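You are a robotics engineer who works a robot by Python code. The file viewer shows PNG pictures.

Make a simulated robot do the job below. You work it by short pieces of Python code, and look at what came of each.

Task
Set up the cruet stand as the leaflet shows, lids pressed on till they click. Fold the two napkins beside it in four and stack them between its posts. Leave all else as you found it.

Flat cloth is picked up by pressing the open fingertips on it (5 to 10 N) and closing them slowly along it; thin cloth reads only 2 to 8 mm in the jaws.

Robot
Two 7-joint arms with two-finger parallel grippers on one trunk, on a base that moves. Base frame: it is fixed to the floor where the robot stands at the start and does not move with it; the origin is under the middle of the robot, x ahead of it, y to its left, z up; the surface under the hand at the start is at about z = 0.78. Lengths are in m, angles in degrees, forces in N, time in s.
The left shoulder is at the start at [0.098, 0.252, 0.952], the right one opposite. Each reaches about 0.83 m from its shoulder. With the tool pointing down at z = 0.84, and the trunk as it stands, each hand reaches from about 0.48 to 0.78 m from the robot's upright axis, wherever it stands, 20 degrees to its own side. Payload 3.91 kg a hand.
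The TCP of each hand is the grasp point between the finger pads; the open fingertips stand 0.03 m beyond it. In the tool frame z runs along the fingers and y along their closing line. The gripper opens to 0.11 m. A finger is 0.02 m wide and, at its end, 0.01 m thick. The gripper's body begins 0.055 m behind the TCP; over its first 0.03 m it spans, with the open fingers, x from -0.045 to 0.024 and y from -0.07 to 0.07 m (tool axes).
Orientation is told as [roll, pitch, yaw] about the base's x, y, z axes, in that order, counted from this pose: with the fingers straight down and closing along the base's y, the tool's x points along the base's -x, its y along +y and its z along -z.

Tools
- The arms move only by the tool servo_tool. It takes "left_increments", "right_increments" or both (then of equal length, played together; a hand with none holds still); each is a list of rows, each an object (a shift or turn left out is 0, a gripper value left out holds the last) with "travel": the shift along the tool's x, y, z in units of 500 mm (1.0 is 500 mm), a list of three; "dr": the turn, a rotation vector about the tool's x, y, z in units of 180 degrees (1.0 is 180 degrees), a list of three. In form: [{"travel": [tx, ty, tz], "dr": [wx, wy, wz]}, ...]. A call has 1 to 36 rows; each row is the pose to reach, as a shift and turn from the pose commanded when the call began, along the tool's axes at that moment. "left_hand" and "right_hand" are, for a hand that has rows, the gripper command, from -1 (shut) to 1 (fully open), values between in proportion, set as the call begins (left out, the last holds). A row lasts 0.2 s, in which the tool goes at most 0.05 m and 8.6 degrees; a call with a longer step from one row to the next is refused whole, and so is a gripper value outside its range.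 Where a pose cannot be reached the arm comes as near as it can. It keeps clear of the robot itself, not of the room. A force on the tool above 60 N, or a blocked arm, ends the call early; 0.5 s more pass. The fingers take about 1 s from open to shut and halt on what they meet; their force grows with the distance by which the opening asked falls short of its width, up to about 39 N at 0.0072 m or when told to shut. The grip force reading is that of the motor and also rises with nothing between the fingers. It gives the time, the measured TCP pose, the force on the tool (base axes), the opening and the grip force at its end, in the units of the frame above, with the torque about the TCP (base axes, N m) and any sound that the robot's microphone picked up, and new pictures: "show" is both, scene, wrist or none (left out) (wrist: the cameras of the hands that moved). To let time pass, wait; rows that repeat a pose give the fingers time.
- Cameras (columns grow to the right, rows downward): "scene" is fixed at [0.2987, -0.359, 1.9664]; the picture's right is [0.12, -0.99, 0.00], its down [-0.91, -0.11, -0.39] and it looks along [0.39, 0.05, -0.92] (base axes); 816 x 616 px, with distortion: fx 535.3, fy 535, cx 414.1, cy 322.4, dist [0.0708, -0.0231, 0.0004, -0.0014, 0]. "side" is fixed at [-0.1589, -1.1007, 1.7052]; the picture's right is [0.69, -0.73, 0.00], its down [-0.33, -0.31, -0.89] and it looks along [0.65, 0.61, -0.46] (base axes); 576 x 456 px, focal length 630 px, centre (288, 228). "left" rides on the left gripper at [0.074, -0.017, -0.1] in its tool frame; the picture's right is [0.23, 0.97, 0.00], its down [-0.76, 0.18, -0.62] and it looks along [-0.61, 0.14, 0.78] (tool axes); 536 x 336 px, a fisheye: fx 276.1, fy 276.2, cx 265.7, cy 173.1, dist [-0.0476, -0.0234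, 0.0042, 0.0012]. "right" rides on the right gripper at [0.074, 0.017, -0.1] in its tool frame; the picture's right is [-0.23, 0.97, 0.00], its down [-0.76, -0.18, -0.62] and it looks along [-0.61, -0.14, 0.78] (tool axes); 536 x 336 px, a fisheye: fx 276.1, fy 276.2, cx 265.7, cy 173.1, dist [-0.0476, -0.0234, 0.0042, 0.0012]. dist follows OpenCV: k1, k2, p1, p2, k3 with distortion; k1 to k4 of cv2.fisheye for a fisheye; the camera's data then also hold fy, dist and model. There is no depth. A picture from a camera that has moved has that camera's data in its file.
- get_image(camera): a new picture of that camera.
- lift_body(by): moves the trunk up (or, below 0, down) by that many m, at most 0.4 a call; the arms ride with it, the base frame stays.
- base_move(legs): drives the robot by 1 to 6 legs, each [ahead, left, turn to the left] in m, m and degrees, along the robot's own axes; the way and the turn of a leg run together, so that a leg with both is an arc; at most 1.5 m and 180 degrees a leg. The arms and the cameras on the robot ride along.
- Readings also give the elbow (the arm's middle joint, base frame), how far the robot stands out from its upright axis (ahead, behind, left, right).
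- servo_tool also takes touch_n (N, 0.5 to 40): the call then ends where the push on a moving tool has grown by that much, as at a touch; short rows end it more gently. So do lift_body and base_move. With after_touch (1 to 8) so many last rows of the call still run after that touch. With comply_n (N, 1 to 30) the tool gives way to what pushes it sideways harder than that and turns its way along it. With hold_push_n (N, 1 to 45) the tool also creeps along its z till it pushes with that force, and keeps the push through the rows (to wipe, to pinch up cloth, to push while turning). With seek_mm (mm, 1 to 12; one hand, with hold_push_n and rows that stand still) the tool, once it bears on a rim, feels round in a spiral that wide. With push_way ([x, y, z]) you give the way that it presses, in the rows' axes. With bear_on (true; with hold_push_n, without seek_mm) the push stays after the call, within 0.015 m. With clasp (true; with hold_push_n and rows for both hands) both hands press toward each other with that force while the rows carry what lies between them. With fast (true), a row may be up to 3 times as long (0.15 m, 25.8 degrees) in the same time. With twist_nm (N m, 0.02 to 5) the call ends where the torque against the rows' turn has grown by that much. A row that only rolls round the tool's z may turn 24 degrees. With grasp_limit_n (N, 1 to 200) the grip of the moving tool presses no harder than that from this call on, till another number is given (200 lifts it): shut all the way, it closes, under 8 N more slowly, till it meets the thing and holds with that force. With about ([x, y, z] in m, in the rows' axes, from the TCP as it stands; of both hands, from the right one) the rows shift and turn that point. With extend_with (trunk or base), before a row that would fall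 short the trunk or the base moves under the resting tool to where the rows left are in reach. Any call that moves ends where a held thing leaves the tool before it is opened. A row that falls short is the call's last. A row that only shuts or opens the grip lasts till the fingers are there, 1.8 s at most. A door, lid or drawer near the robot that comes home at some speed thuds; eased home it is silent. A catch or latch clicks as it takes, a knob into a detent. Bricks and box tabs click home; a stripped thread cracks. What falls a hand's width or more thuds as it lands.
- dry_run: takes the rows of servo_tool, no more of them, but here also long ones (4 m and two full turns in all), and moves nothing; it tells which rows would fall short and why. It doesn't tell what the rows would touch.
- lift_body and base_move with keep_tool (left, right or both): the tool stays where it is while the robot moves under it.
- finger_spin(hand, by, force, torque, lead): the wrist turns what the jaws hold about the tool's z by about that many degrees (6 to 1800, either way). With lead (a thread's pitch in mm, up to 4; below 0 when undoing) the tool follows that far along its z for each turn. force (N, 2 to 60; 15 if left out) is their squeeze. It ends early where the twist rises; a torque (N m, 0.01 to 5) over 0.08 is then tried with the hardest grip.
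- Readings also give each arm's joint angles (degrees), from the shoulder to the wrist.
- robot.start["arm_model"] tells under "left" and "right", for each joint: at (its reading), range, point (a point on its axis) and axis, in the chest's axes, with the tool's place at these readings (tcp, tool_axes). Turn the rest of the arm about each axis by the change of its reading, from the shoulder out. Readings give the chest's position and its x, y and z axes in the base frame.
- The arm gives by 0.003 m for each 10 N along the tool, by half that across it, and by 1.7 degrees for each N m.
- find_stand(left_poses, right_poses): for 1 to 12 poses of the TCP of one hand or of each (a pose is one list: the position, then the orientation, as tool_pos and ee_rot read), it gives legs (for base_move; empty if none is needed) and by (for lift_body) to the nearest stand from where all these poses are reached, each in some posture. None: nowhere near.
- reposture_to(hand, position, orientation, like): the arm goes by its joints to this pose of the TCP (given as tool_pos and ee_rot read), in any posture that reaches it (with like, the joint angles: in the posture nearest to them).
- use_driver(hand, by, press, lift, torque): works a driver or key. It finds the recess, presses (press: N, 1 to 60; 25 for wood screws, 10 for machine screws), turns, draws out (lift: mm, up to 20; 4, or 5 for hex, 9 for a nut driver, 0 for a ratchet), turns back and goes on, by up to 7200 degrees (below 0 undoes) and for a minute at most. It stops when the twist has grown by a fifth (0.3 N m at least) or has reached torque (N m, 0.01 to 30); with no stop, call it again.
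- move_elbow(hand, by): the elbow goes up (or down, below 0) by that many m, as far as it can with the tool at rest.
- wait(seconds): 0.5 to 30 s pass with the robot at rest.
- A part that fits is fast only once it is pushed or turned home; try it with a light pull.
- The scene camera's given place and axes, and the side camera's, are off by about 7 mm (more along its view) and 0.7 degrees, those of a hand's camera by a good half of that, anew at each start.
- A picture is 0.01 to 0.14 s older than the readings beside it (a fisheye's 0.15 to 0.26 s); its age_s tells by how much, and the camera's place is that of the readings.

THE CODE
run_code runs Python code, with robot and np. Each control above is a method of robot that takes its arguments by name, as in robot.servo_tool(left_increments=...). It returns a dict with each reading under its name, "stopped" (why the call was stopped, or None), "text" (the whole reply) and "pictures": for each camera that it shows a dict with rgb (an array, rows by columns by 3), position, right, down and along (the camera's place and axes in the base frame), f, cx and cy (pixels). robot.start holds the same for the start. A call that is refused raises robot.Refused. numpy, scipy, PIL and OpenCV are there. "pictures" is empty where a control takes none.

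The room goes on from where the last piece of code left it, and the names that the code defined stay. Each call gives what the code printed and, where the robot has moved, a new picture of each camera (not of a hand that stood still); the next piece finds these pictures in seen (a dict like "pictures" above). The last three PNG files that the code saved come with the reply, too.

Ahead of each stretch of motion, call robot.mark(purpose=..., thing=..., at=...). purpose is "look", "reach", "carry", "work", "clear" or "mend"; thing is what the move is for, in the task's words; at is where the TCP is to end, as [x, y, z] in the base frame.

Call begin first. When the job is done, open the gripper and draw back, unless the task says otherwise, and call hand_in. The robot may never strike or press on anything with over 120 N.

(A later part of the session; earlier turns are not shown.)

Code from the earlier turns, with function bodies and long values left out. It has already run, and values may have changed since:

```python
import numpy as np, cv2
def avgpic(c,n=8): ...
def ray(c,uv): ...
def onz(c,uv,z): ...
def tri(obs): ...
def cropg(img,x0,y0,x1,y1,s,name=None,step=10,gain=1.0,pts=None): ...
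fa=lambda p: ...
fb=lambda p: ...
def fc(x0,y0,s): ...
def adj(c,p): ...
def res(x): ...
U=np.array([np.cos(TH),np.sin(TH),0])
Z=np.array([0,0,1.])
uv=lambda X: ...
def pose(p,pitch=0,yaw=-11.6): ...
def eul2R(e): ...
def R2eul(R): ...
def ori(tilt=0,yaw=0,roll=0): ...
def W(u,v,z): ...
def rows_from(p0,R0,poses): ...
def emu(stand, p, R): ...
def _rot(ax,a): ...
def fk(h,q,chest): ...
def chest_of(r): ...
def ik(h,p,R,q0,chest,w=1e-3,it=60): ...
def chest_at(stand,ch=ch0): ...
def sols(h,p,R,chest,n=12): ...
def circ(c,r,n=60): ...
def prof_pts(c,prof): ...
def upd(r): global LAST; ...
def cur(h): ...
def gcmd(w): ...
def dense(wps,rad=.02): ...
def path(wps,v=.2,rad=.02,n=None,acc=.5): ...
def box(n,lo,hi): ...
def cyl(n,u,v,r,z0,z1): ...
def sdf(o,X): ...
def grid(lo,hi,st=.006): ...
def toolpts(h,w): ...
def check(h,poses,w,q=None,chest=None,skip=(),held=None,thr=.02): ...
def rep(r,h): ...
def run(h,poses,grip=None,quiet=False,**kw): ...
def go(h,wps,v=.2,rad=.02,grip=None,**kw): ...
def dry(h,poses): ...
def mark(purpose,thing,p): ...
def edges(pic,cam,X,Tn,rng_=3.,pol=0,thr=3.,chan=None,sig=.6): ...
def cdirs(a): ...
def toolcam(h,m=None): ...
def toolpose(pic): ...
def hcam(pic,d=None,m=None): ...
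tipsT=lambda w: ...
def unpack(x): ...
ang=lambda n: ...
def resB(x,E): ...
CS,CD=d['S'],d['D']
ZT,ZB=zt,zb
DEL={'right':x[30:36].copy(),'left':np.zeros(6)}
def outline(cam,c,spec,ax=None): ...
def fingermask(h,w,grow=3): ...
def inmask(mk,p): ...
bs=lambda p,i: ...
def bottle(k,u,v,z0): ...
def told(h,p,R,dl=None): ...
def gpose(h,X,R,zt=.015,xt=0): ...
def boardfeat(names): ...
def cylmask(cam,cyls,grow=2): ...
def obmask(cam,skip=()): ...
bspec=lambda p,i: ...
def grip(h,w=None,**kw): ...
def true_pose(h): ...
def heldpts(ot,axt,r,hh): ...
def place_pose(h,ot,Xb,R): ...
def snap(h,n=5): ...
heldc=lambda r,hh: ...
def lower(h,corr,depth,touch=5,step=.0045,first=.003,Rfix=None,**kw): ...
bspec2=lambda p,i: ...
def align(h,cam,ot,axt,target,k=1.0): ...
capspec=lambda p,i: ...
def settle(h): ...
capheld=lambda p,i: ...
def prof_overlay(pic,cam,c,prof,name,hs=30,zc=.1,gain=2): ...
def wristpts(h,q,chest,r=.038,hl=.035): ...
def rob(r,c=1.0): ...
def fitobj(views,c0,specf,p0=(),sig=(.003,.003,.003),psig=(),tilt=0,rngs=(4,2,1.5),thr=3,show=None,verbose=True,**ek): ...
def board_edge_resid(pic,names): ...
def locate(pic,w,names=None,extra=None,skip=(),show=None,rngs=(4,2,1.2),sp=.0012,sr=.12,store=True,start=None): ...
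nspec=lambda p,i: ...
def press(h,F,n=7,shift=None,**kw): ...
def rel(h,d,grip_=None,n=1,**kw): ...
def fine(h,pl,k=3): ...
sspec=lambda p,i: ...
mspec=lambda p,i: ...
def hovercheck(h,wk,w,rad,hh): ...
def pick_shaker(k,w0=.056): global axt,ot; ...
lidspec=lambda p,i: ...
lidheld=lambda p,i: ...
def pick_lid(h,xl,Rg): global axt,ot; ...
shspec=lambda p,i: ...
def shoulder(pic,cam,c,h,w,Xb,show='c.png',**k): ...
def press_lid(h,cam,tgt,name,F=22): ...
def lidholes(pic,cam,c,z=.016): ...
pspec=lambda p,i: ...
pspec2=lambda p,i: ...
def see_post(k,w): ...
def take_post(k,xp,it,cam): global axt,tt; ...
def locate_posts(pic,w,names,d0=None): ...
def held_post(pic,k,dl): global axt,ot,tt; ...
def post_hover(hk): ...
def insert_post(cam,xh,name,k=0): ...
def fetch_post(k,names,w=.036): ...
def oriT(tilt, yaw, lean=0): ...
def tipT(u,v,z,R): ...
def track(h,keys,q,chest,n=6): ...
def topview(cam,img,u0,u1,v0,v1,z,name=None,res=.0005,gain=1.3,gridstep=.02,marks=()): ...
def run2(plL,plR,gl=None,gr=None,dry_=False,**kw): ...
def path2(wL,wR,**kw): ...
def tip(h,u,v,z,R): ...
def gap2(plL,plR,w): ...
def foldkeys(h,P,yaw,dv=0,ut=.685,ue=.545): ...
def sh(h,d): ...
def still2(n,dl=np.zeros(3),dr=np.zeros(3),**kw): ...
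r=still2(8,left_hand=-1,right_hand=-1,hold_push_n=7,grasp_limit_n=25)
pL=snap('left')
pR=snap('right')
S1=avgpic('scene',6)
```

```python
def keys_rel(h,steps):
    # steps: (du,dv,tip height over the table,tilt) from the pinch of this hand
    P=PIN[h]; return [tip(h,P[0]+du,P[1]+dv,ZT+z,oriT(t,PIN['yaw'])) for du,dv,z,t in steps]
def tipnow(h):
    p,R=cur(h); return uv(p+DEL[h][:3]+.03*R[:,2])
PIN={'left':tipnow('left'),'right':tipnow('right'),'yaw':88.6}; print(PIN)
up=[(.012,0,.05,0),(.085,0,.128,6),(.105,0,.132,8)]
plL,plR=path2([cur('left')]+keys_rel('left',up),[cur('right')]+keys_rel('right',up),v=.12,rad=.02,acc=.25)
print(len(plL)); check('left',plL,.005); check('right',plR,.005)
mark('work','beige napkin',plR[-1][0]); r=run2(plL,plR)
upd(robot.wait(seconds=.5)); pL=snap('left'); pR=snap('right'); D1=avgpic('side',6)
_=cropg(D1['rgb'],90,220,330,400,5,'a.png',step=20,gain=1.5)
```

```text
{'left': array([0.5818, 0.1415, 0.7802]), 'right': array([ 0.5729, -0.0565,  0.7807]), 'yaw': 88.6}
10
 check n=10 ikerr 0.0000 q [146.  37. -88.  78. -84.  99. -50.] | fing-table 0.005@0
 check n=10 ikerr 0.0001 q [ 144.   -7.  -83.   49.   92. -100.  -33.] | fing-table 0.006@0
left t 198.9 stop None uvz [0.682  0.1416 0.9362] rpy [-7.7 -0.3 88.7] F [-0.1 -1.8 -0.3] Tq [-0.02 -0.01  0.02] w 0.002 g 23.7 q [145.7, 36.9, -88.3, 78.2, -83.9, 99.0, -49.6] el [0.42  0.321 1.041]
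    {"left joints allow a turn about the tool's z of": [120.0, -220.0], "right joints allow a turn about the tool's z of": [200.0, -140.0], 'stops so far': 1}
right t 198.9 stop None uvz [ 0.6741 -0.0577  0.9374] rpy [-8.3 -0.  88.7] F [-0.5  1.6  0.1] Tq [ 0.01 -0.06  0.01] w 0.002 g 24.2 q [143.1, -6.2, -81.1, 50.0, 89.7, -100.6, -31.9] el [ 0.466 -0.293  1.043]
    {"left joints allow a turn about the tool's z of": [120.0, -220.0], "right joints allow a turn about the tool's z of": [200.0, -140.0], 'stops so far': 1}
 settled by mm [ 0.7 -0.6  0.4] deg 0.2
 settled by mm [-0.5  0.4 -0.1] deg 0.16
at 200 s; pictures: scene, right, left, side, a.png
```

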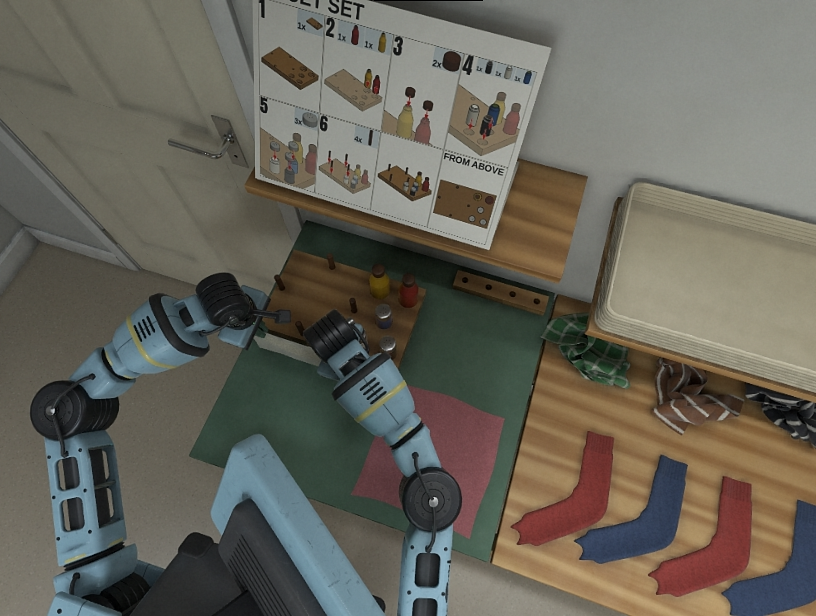

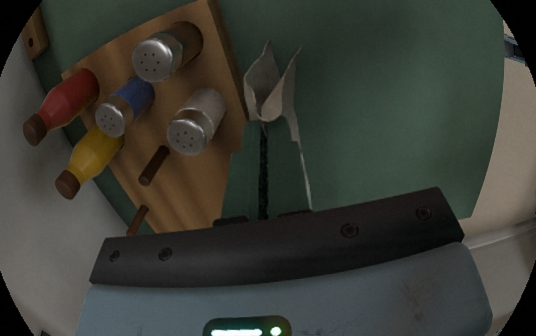

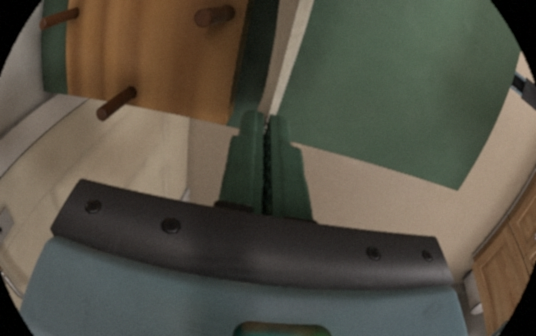

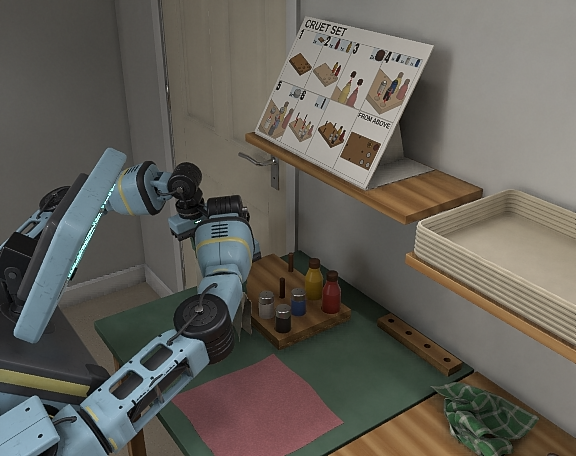

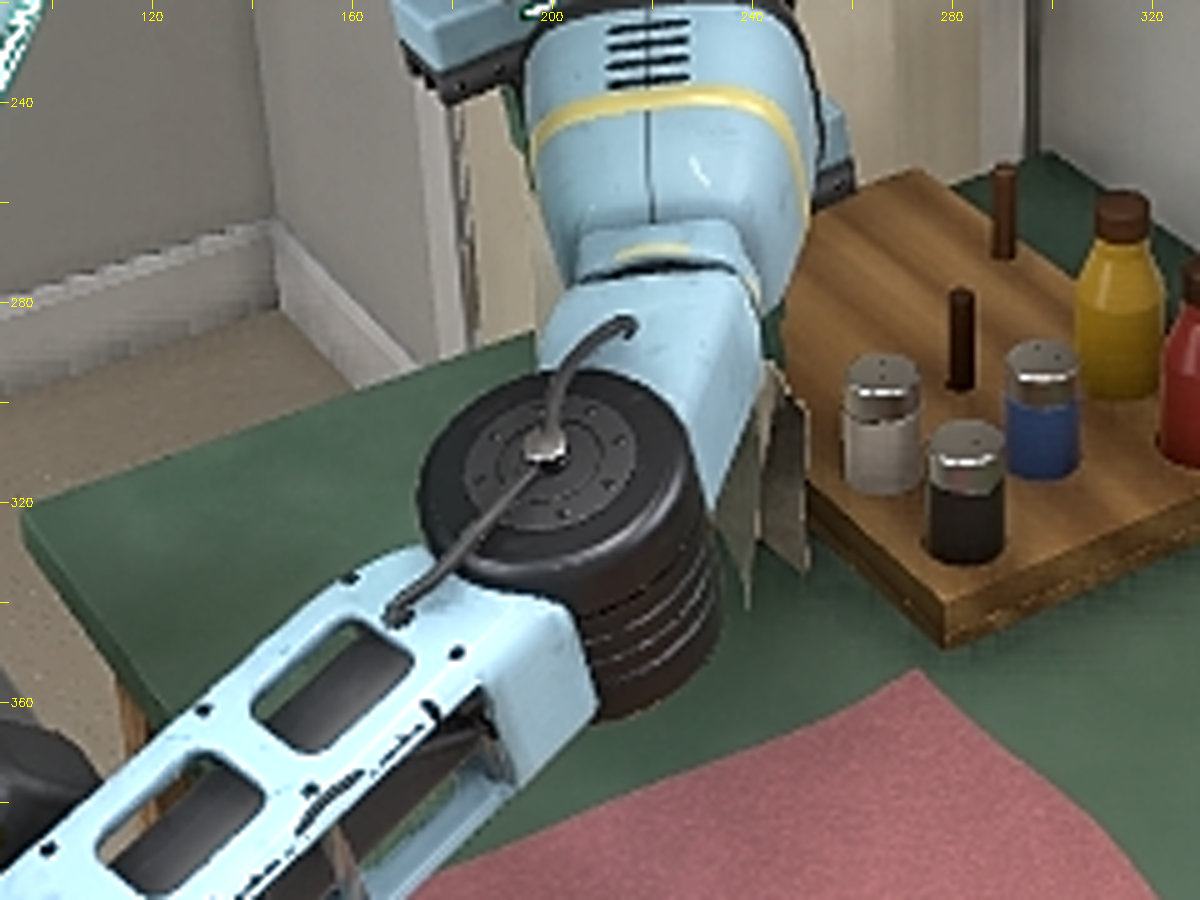

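```python
_=cropg(pR['rgb'],200,20,350,230,5,'a.png',step=10,gain=2.2); _=cropg(pL['rgb'],200,0,350,160,5,'b.png',step=10,gain=1.4)
cR_=hcam(pR,DEL['right'])
for a,b in (((269,40),(251,334)),((302,45),(239.3,341.5))):
    try: print(tri([(cR_,a),(CD,b)]))
    except Exception as e: print(e)
```

```text
(array([ 0.6499, -0.2255,  0.81  ]), [array([-1.4, -0.3]), array([-0.5,  0.1])])
(array([ 0.6289, -0.2068,  0.7906]), [array([-1.5, -0.6]), array([-0.6,  0. ])])
at 200 s; pictures: a.png, b.png
```

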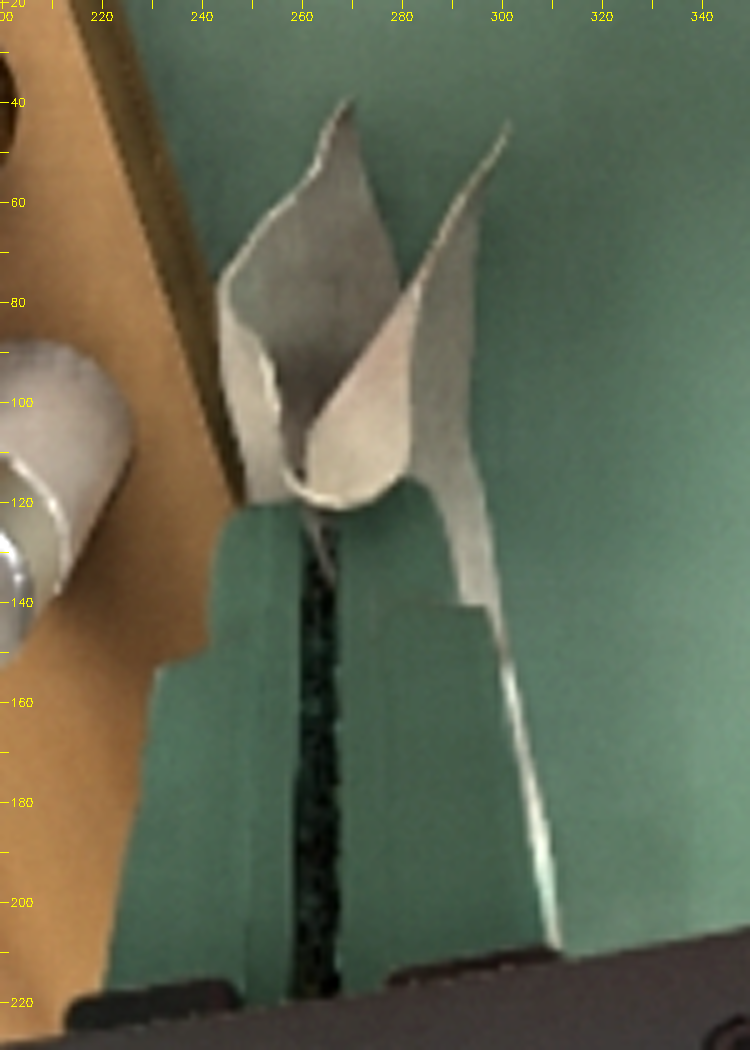

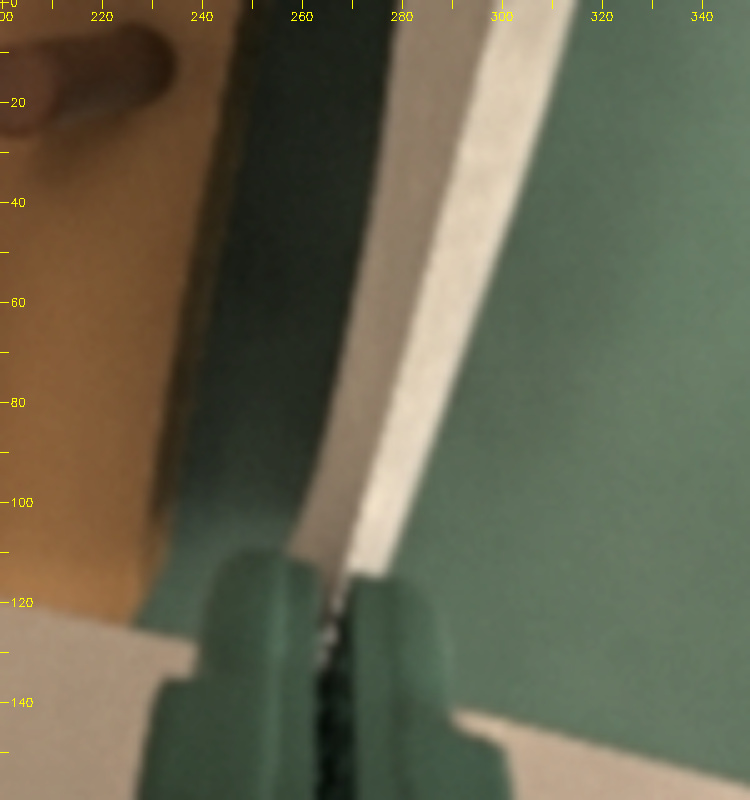

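```python
dn=[(.094,0,.114,9),(.055,0,.104,12),(.005,0,.062,19),(-.047,0,.011,26)]
plL,plR=path2([cur('left')]+keys_rel('left',dn),[cur('right')]+keys_rel('right',dn),v=.08,rad=.012,acc=.2)
print(len(plL)); check('left',plL,.022); check('right',plR,.022); run2(plL,plR,dry_=True)
mark('work','beige napkin',plR[-1][0]); r=run2(plL,plR)
upd(robot.wait(seconds=.5)); pL=snap('left'); pR=snap('right')
_=cropg(pR['rgb'],60,0,400,230,4,'a.png',step=20,gain=2.2); _=cropg(pL['rgb'],60,0,400,230,4,'b.png',step=20,gain=1.3)
S1=avgpic('scene',6); _=topview(CS,S1['rgb'],.39,.76,-.2,.24,ZT+.001,'c.png')
```

```text
15
 check n=15 ikerr 0.0001 q [ 138.   63.  -93.  137. -108.   83.  -16.] | fing-table 0.001@14
 check n=15 ikerr 0.0001 q [136.   6. -91. 111.  72. -94.  16.] | fing-table 0.001@14
every row is in reach
left t 203.5 stop None uvz [0.5215 0.1426 0.8163] rpy [-25.8  -0.6  88.4] F [-0.3 -1.5 -0.1] Tq [-0.08 -0.03 -0.01] w 0.002 g 23.9 q [136.1, 63.5, -91.7, 137.1, -108.5, 83.7, -17.1] el [0.322 0.429 0.978]
    {"left joints allow a turn about the tool's z of": [160.0, -190.0], "right joints allow a turn about the tool's z of": [160.0, -190.0], 'stops so far': 1}
right t 203.5 stop None uvz [ 0.5145 -0.0577  0.8174] rpy [-26.   -0.4  88.9] F [-0.6  1.7 -0.2] Tq [ 0.04 -0.09  0.03] w 0.002 g 24.0 q [137.0, 5.6, -91.7, 110.7, 72.8, -93.0, 16.2] el [ 0.481 -0.361  1.005]
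    {"left joints allow a turn about the tool's z of": [160.0, -190.0], "right joints allow a turn about the tool's z of": [160.0, -190.0], 'stops so far': 1}
 settled by mm [ 0.4 -0.5  0.5] deg 0.2
 settled by mm [-0.6  0.4  0.1] deg 0.16
at 204 s; pictures: scene, right, left, side, a.png, b.png, c.png
```

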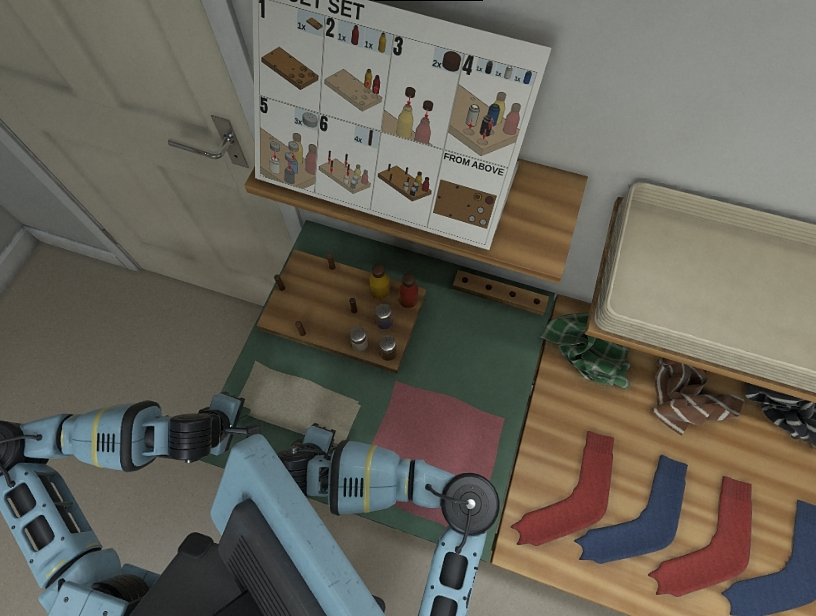

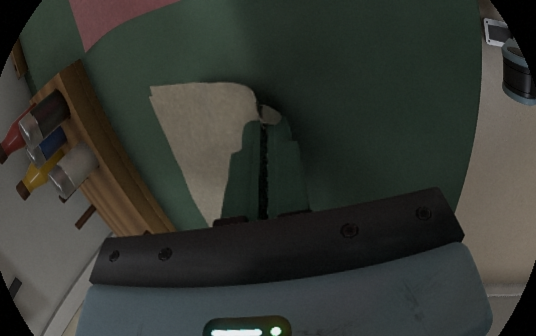

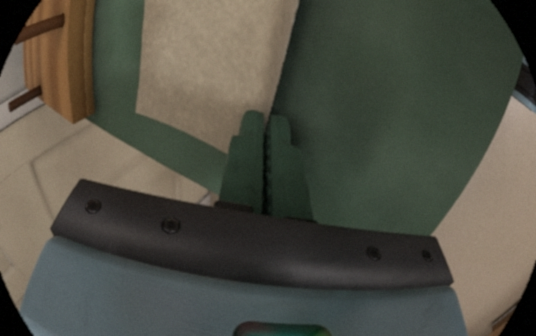

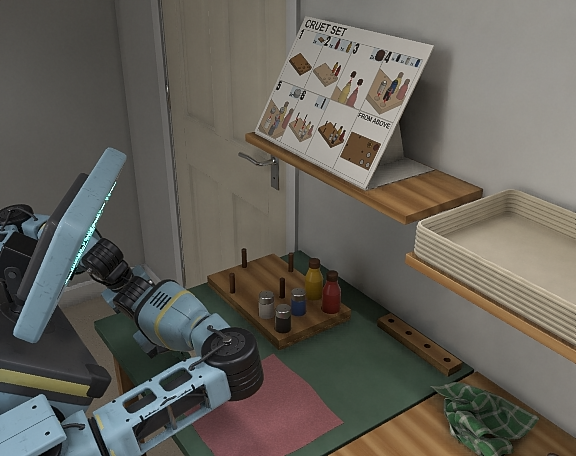

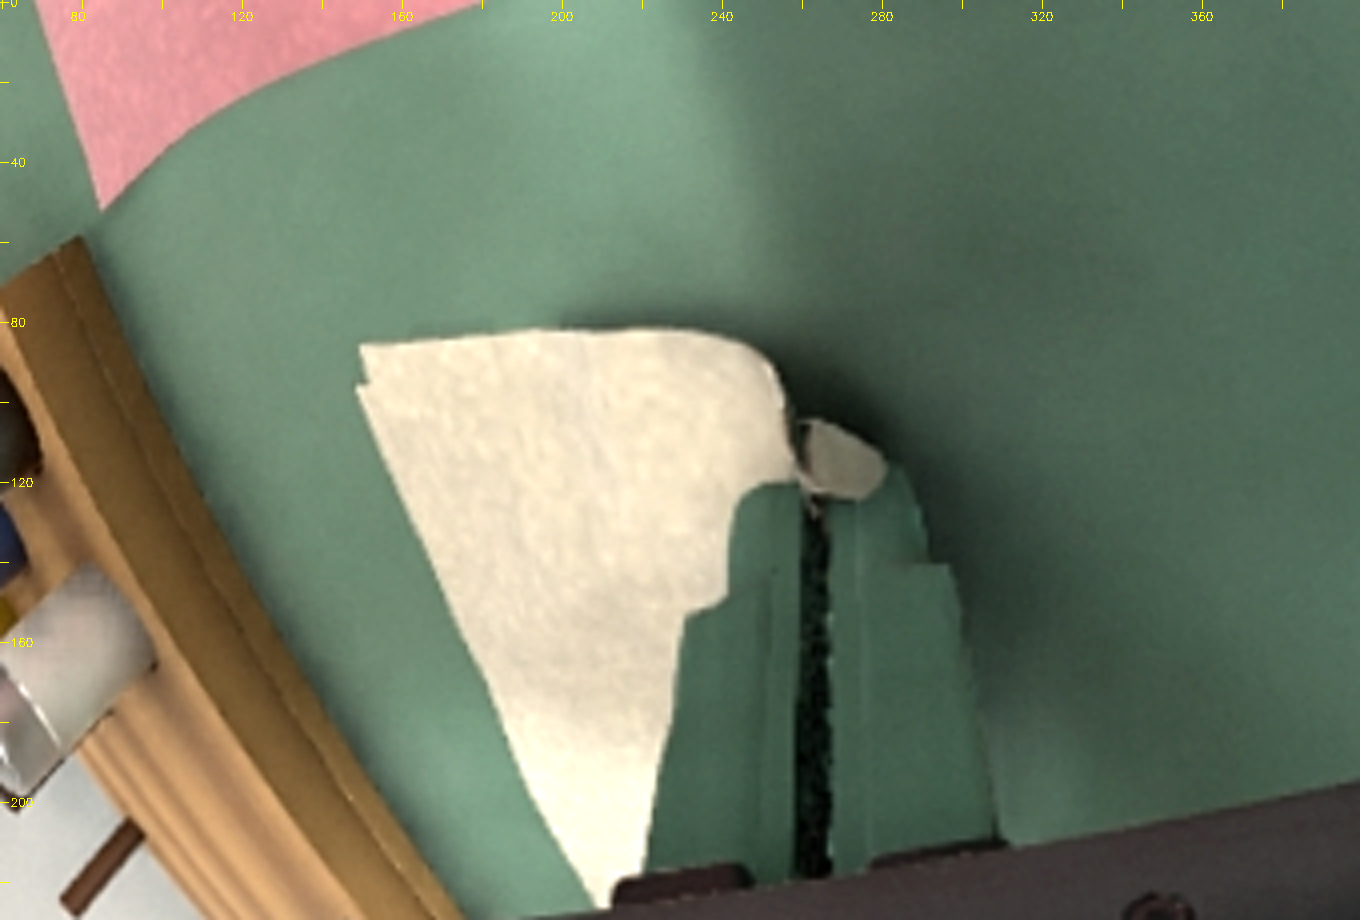

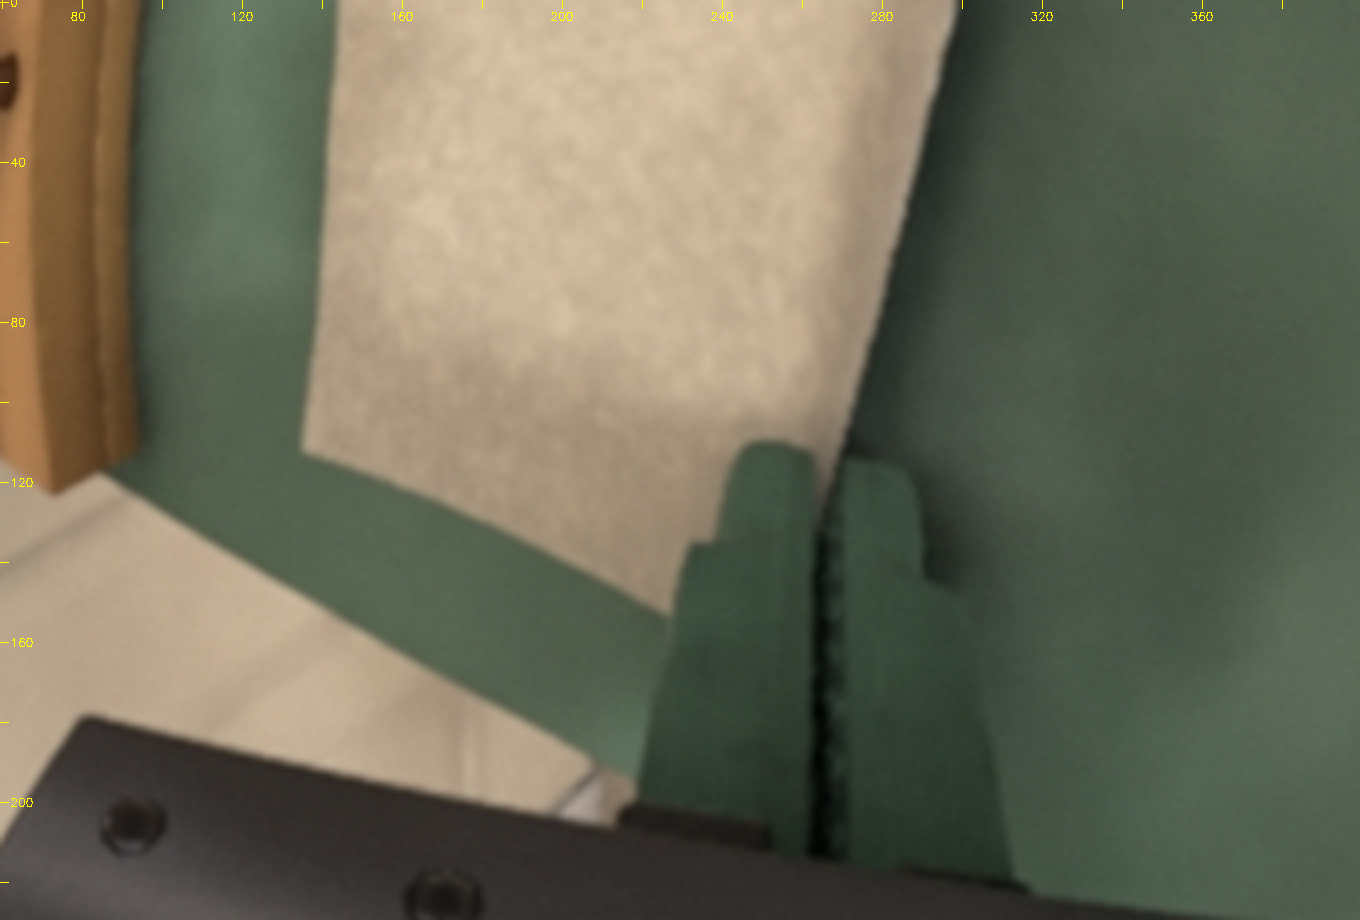

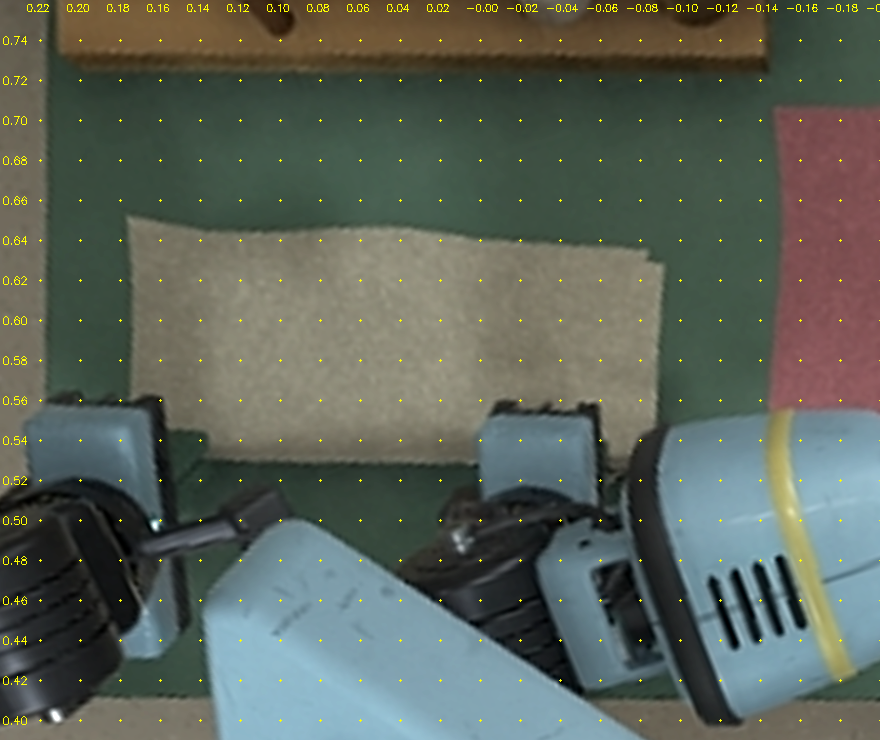

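```python
mark('clear','beige napkin',cur('right')[0])
r=still2(1,left_hand=gcmd(.02),right_hand=gcmd(.02))
pL=snap('left'); pR=snap('right')
_=cropg(pR['rgb'],160,40,360,200,6,'a.png',step=20,gain=2.2); _=cropg(pL['rgb'],160,0,360,200,5,'b.png',step=20,gain=1.3)
```

```text
left t 204.6 stop None uvz [0.5216 0.1426 0.8165] rpy [-25.8  -0.6  88.4] F [-0.4 -0.2 -0.1] Tq [ 0.01 -0.05  0.03] w 0.0198 g 0.1 q [136.1, 63.5, -91.6, 137.0, -108.4, 83.7, -17.1] el [0.322 0.429 0.978]
    {'left_mean force': [-0.33, -0.5, -0.13], 'right_mean force': [-0.38, 0.76, -0.32], "left joints allow a turn about the tool's z of": [160.0, -190.0], "right joints allow a turn about the tool's z of": [160.0, -190.0], 'stops so far': 1}
right t 204.6 stop None uvz [ 0.5142 -0.0582  0.8176] rpy [-26.   -0.4  88.9] F [-0.6 -0.1 -0.3] Tq [ 0.01 -0.1   0.01] w 0.0201 g 0.0 q [137.0, 5.7, -91.7, 110.8, 72.8, -93.1, 16.2] el [ 0.481 -0.361  1.005]
    {'left_mean force': [-0.33, -0.5, -0.13], 'right_mean force': [-0.38, 0.76, -0.32], "left joints allow a turn about the tool's z of": [160.0, -190.0], "right joints allow a turn about the tool's z of": [160.0, -190.0], 'stops so far': 1}
 settled by mm [ 0.5 -0.4  0.4] deg 0.22
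 settled by mm [-0.5  0.5  0.1] deg 0.18
at 205 s; pictures: scene, right, left, side, a.png, b.png
```

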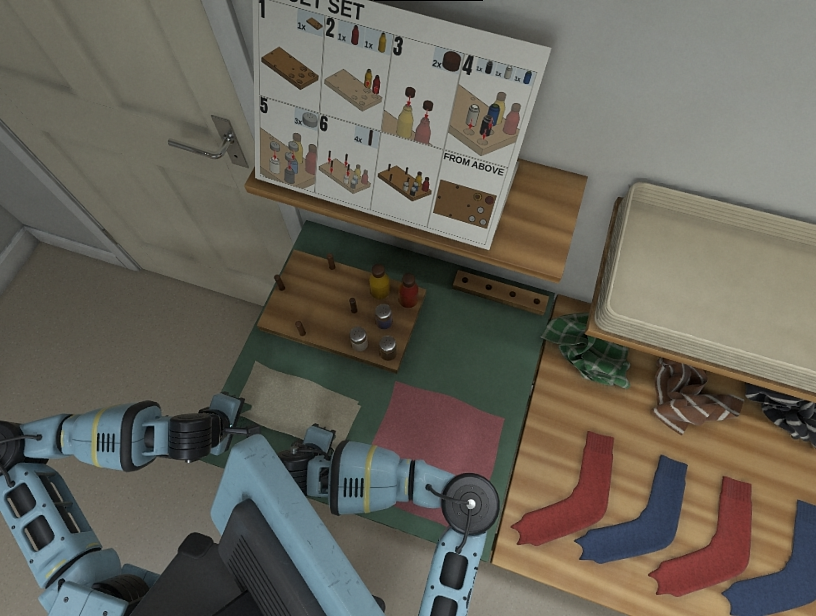

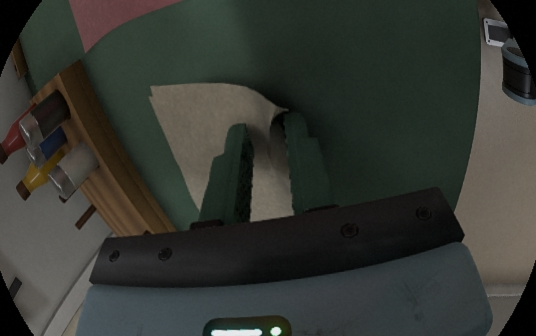

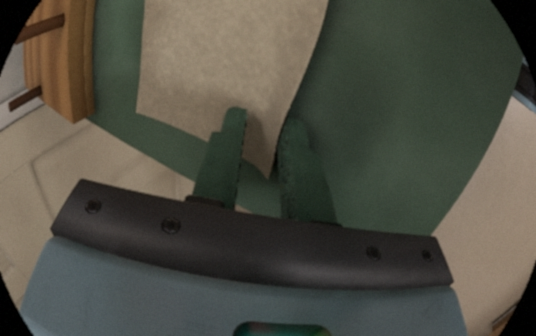

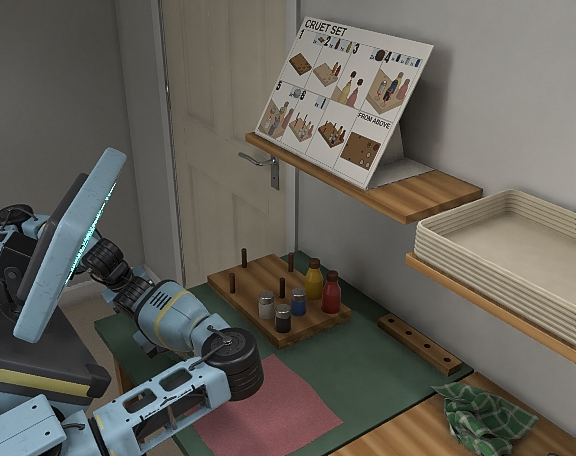

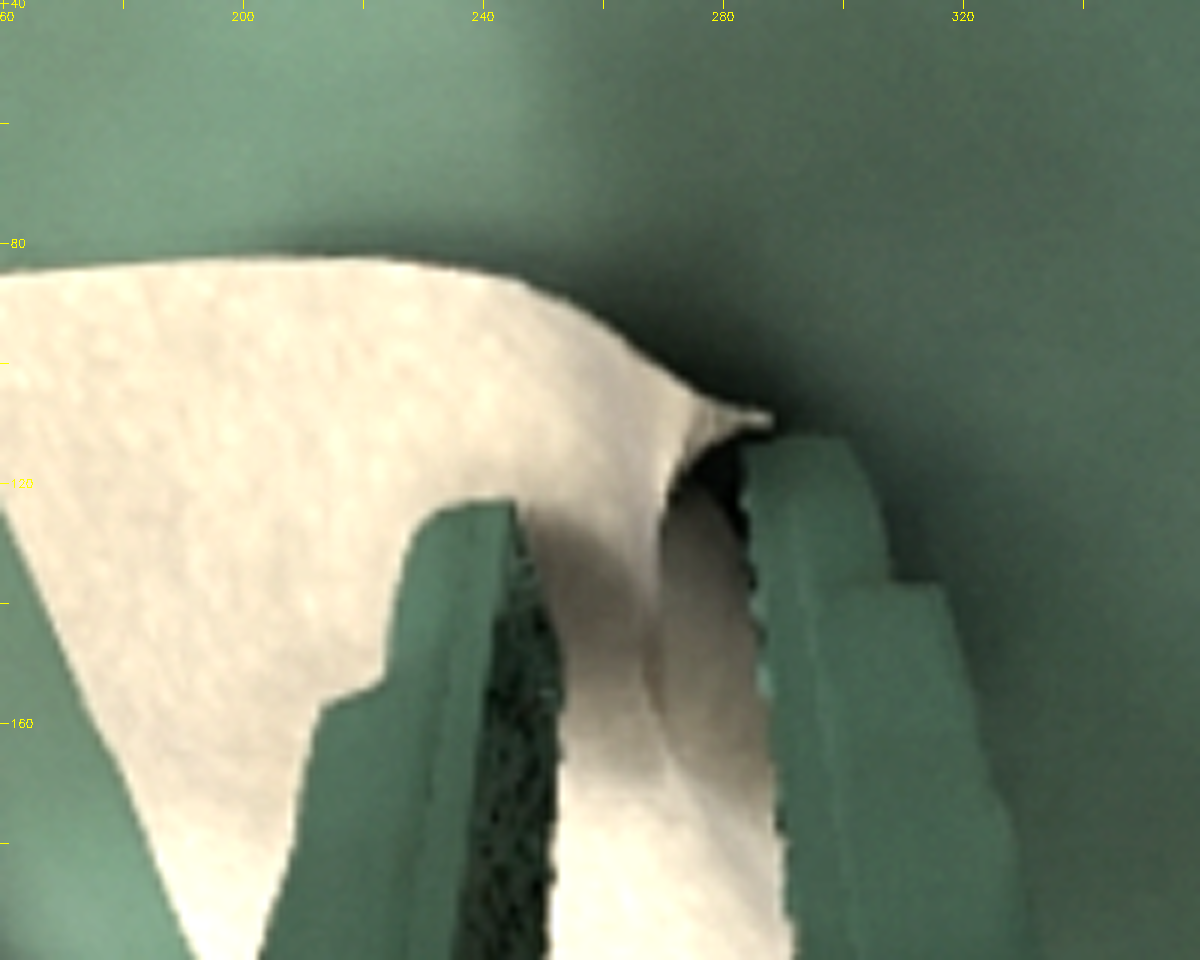

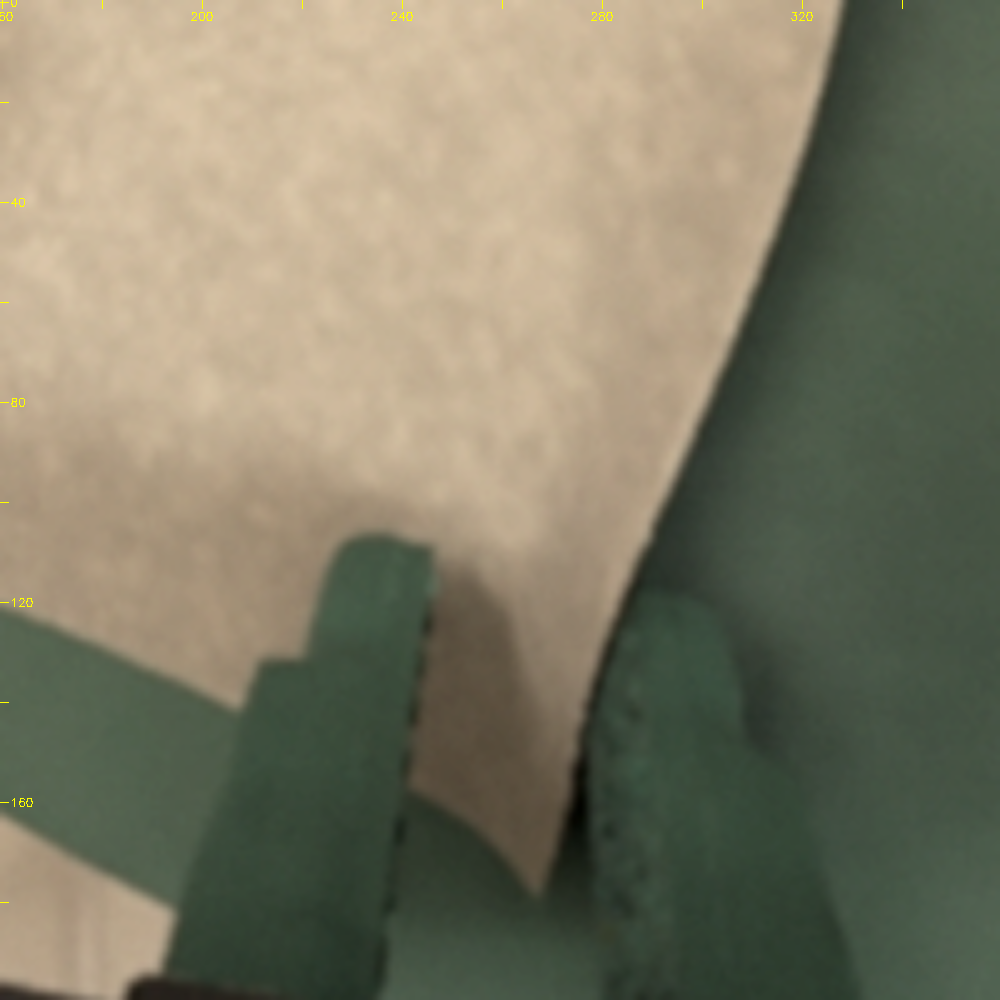

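```python
off=[(-.060,0,.0125,19),(-.070,0,.022,13),(-.055,0,.05,6)]
R0_=oriT(0,-2); C2=(.583,.0435)
wL=[cur('left')]+keys_rel('left',off)+[tip('left',.575,.06,ZT+.05,oriT(0,10)),tip('left',*C2,ZT+.022,R0_)]
PKR=(.5705,-.376); PKL=(.579,-.176)
wR=[cur('right')]+keys_rel('right',off)+[tip('right',.565,-.33,ZT+.06,oriT(0,88.6)),tip('right',*PKR,ZT+.04,oriT(0,88.6))]
# same timing for the sweep, then each on its own way
sL,sR=path2(wL[:3],wR[:3],v=.06,rad=.008,acc=.3)
tL,tR_=path2(wL[2:],wR[2:],v=.2,rad=.025,acc=.4)
print(len(sL),len(tL)); q1=check('left',sL,.02); q2=check('right',sR,.02); check('left',tL,.05,q=q1); check('right',tR_,.05,q=q2); gap2(tL,tR_,.05); run2(sL+tL,sR+tR_,dry_=True)
```

```text
8 17
 check n=8 ikerr 0.0000 q [139.  61. -90. 131. -92.  89. -21.] | fing-table 0.002@0
 check n=8 ikerr 0.0000 q [136.   6. -86. 106.  85. -95.  11.] | fing-table 0.003@0
 check n=17 ikerr 0.0000 q [ 135.   35.  -87.  102.  -83.   95. -115.] | fing-table 0.020@0
 check n=17 ikerr 0.0000 q [ 132.   53.  -80.  107.   96. -102.  -33.] | fing-table 0.017@0
 hands gap (np.float64(0.046), 'cam', 'body', 2)
every row is in reach
at 205 s; pictures: scene, side
```

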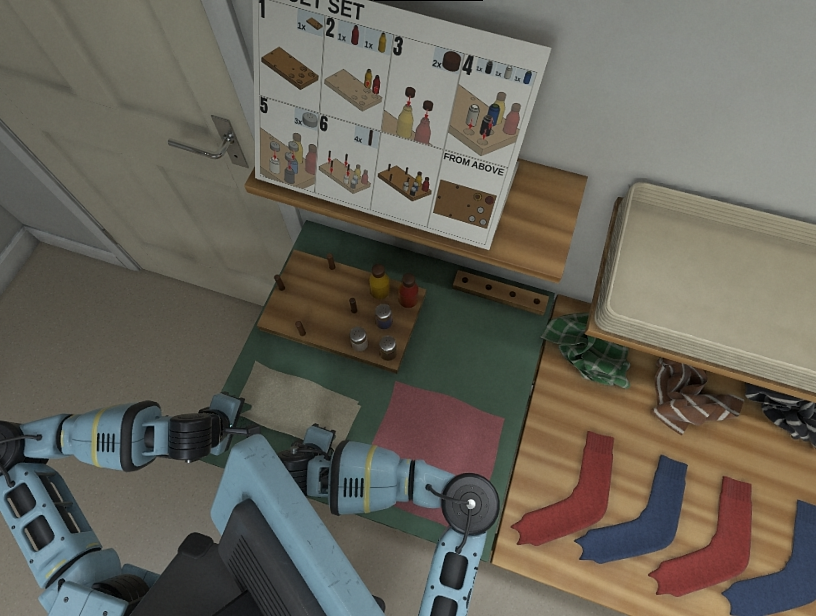

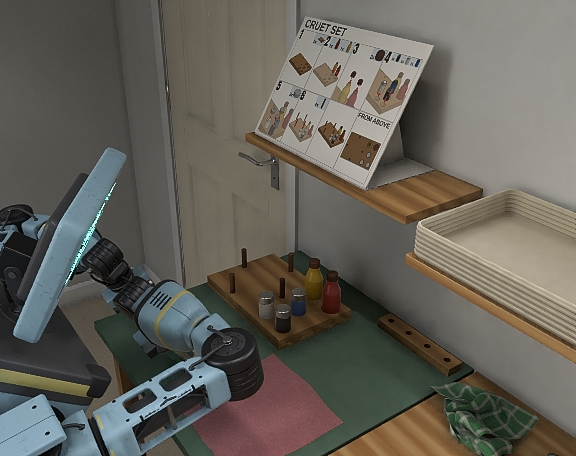

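```python
mark('clear','beige napkin',sR[-1][0]); r=run2(sL,sR)
mark('reach','beige napkin',tL[-1][0]); r=run2(tL,tR_,gcmd(.05),gcmd(.05))
upd(robot.wait(seconds=.5)); pL=snap('left'); pR=snap('right')
_=topview(hcam(pL),pL['rgb'],.45,.76,-.14,.24,ZT+.002,'a.png',gain=1.2); _=topview(hcam(pR,DEL['right']),pR['rgb'],.39,.76,-.48,-.2,ZT+.001,'b.png',gain=1.8)
S1=avgpic('scene',6); _=topview(CS,S1['rgb'],.39,.76,-.46,.24,ZT+.002,'c.png')
```

```text
left t 206.8 stop None uvz [0.5041 0.1412 0.8304] rpy [-13.2  -0.5  88.7] F [-0.2 -0.1 -0.2] Tq [-0.   -0.04  0.03] w 0.0198 g 0.0 q [140.0, 60.9, -90.7, 131.8, -91.9, 89.1, -20.7] el [0.333 0.42  0.992]
    {"left joints allow a turn about the tool's z of": [150.0, -190.0], "right joints allow a turn about the tool's z of": [160.0, -180.0], 'stops so far': 1}
right t 206.8 stop None uvz [ 0.4972 -0.0578  0.8304] rpy [-13.3   0.   88.8] F [-0.3 -0.1  0. ] Tq [-0.01 -0.05  0.  ] w 0.0201 g 0.0 q [136.3, 6.0, -86.9, 106.2, 85.8, -94.2, 11.2] el [ 0.482 -0.363  1.003]
    {"left joints allow a turn about the tool's z of": [150.0, -190.0], "right joints allow a turn about the tool's z of": [160.0, -180.0], 'stops so far': 1}
left t 210.8 stop None uvz [0.5826 0.0443 0.8309] rpy [-0.2 -0.1 -2. ] F [-0.4 -0.3  0.1] Tq [ 0.03 -0.04  0.02] w 0.0498 g 0.1 q [135.2, 35.6, -87.7, 102.2, -83.1, 94.8, -115.2] el [0.435 0.315 0.991]
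    {"left joints allow a turn about the tool's z of": [50.0, -290.0], "right joints allow a turn about the tool's z of": [200.0, -130.0], 'stops so far': 1}
right t 210.8 stop None uvz [ 0.5708 -0.377   0.8486] rpy [ 0.1  0.  88.7] F [-0.3  0.  -0.1] Tq [-0.02 -0.06  0.  ] w 0.0502 g 0.1 q [131.8, 52.9, -79.9, 107.1, 96.0, -101.7, -33.4] el [ 0.376 -0.607  0.973]
    {"left joints allow a turn about the tool's z of": [50.0, -290.0], "right joints allow a turn about the tool's z of": [200.0, -130.0], 'stops so far': 1}
 settled by mm [-0.1  0.3  0.6] deg 0.09
 settled by mm [-0.6  0.2 -0. ] deg 0.14
at 211 s; pictures: scene, right, left, side, a.png, b.png, c.png
```

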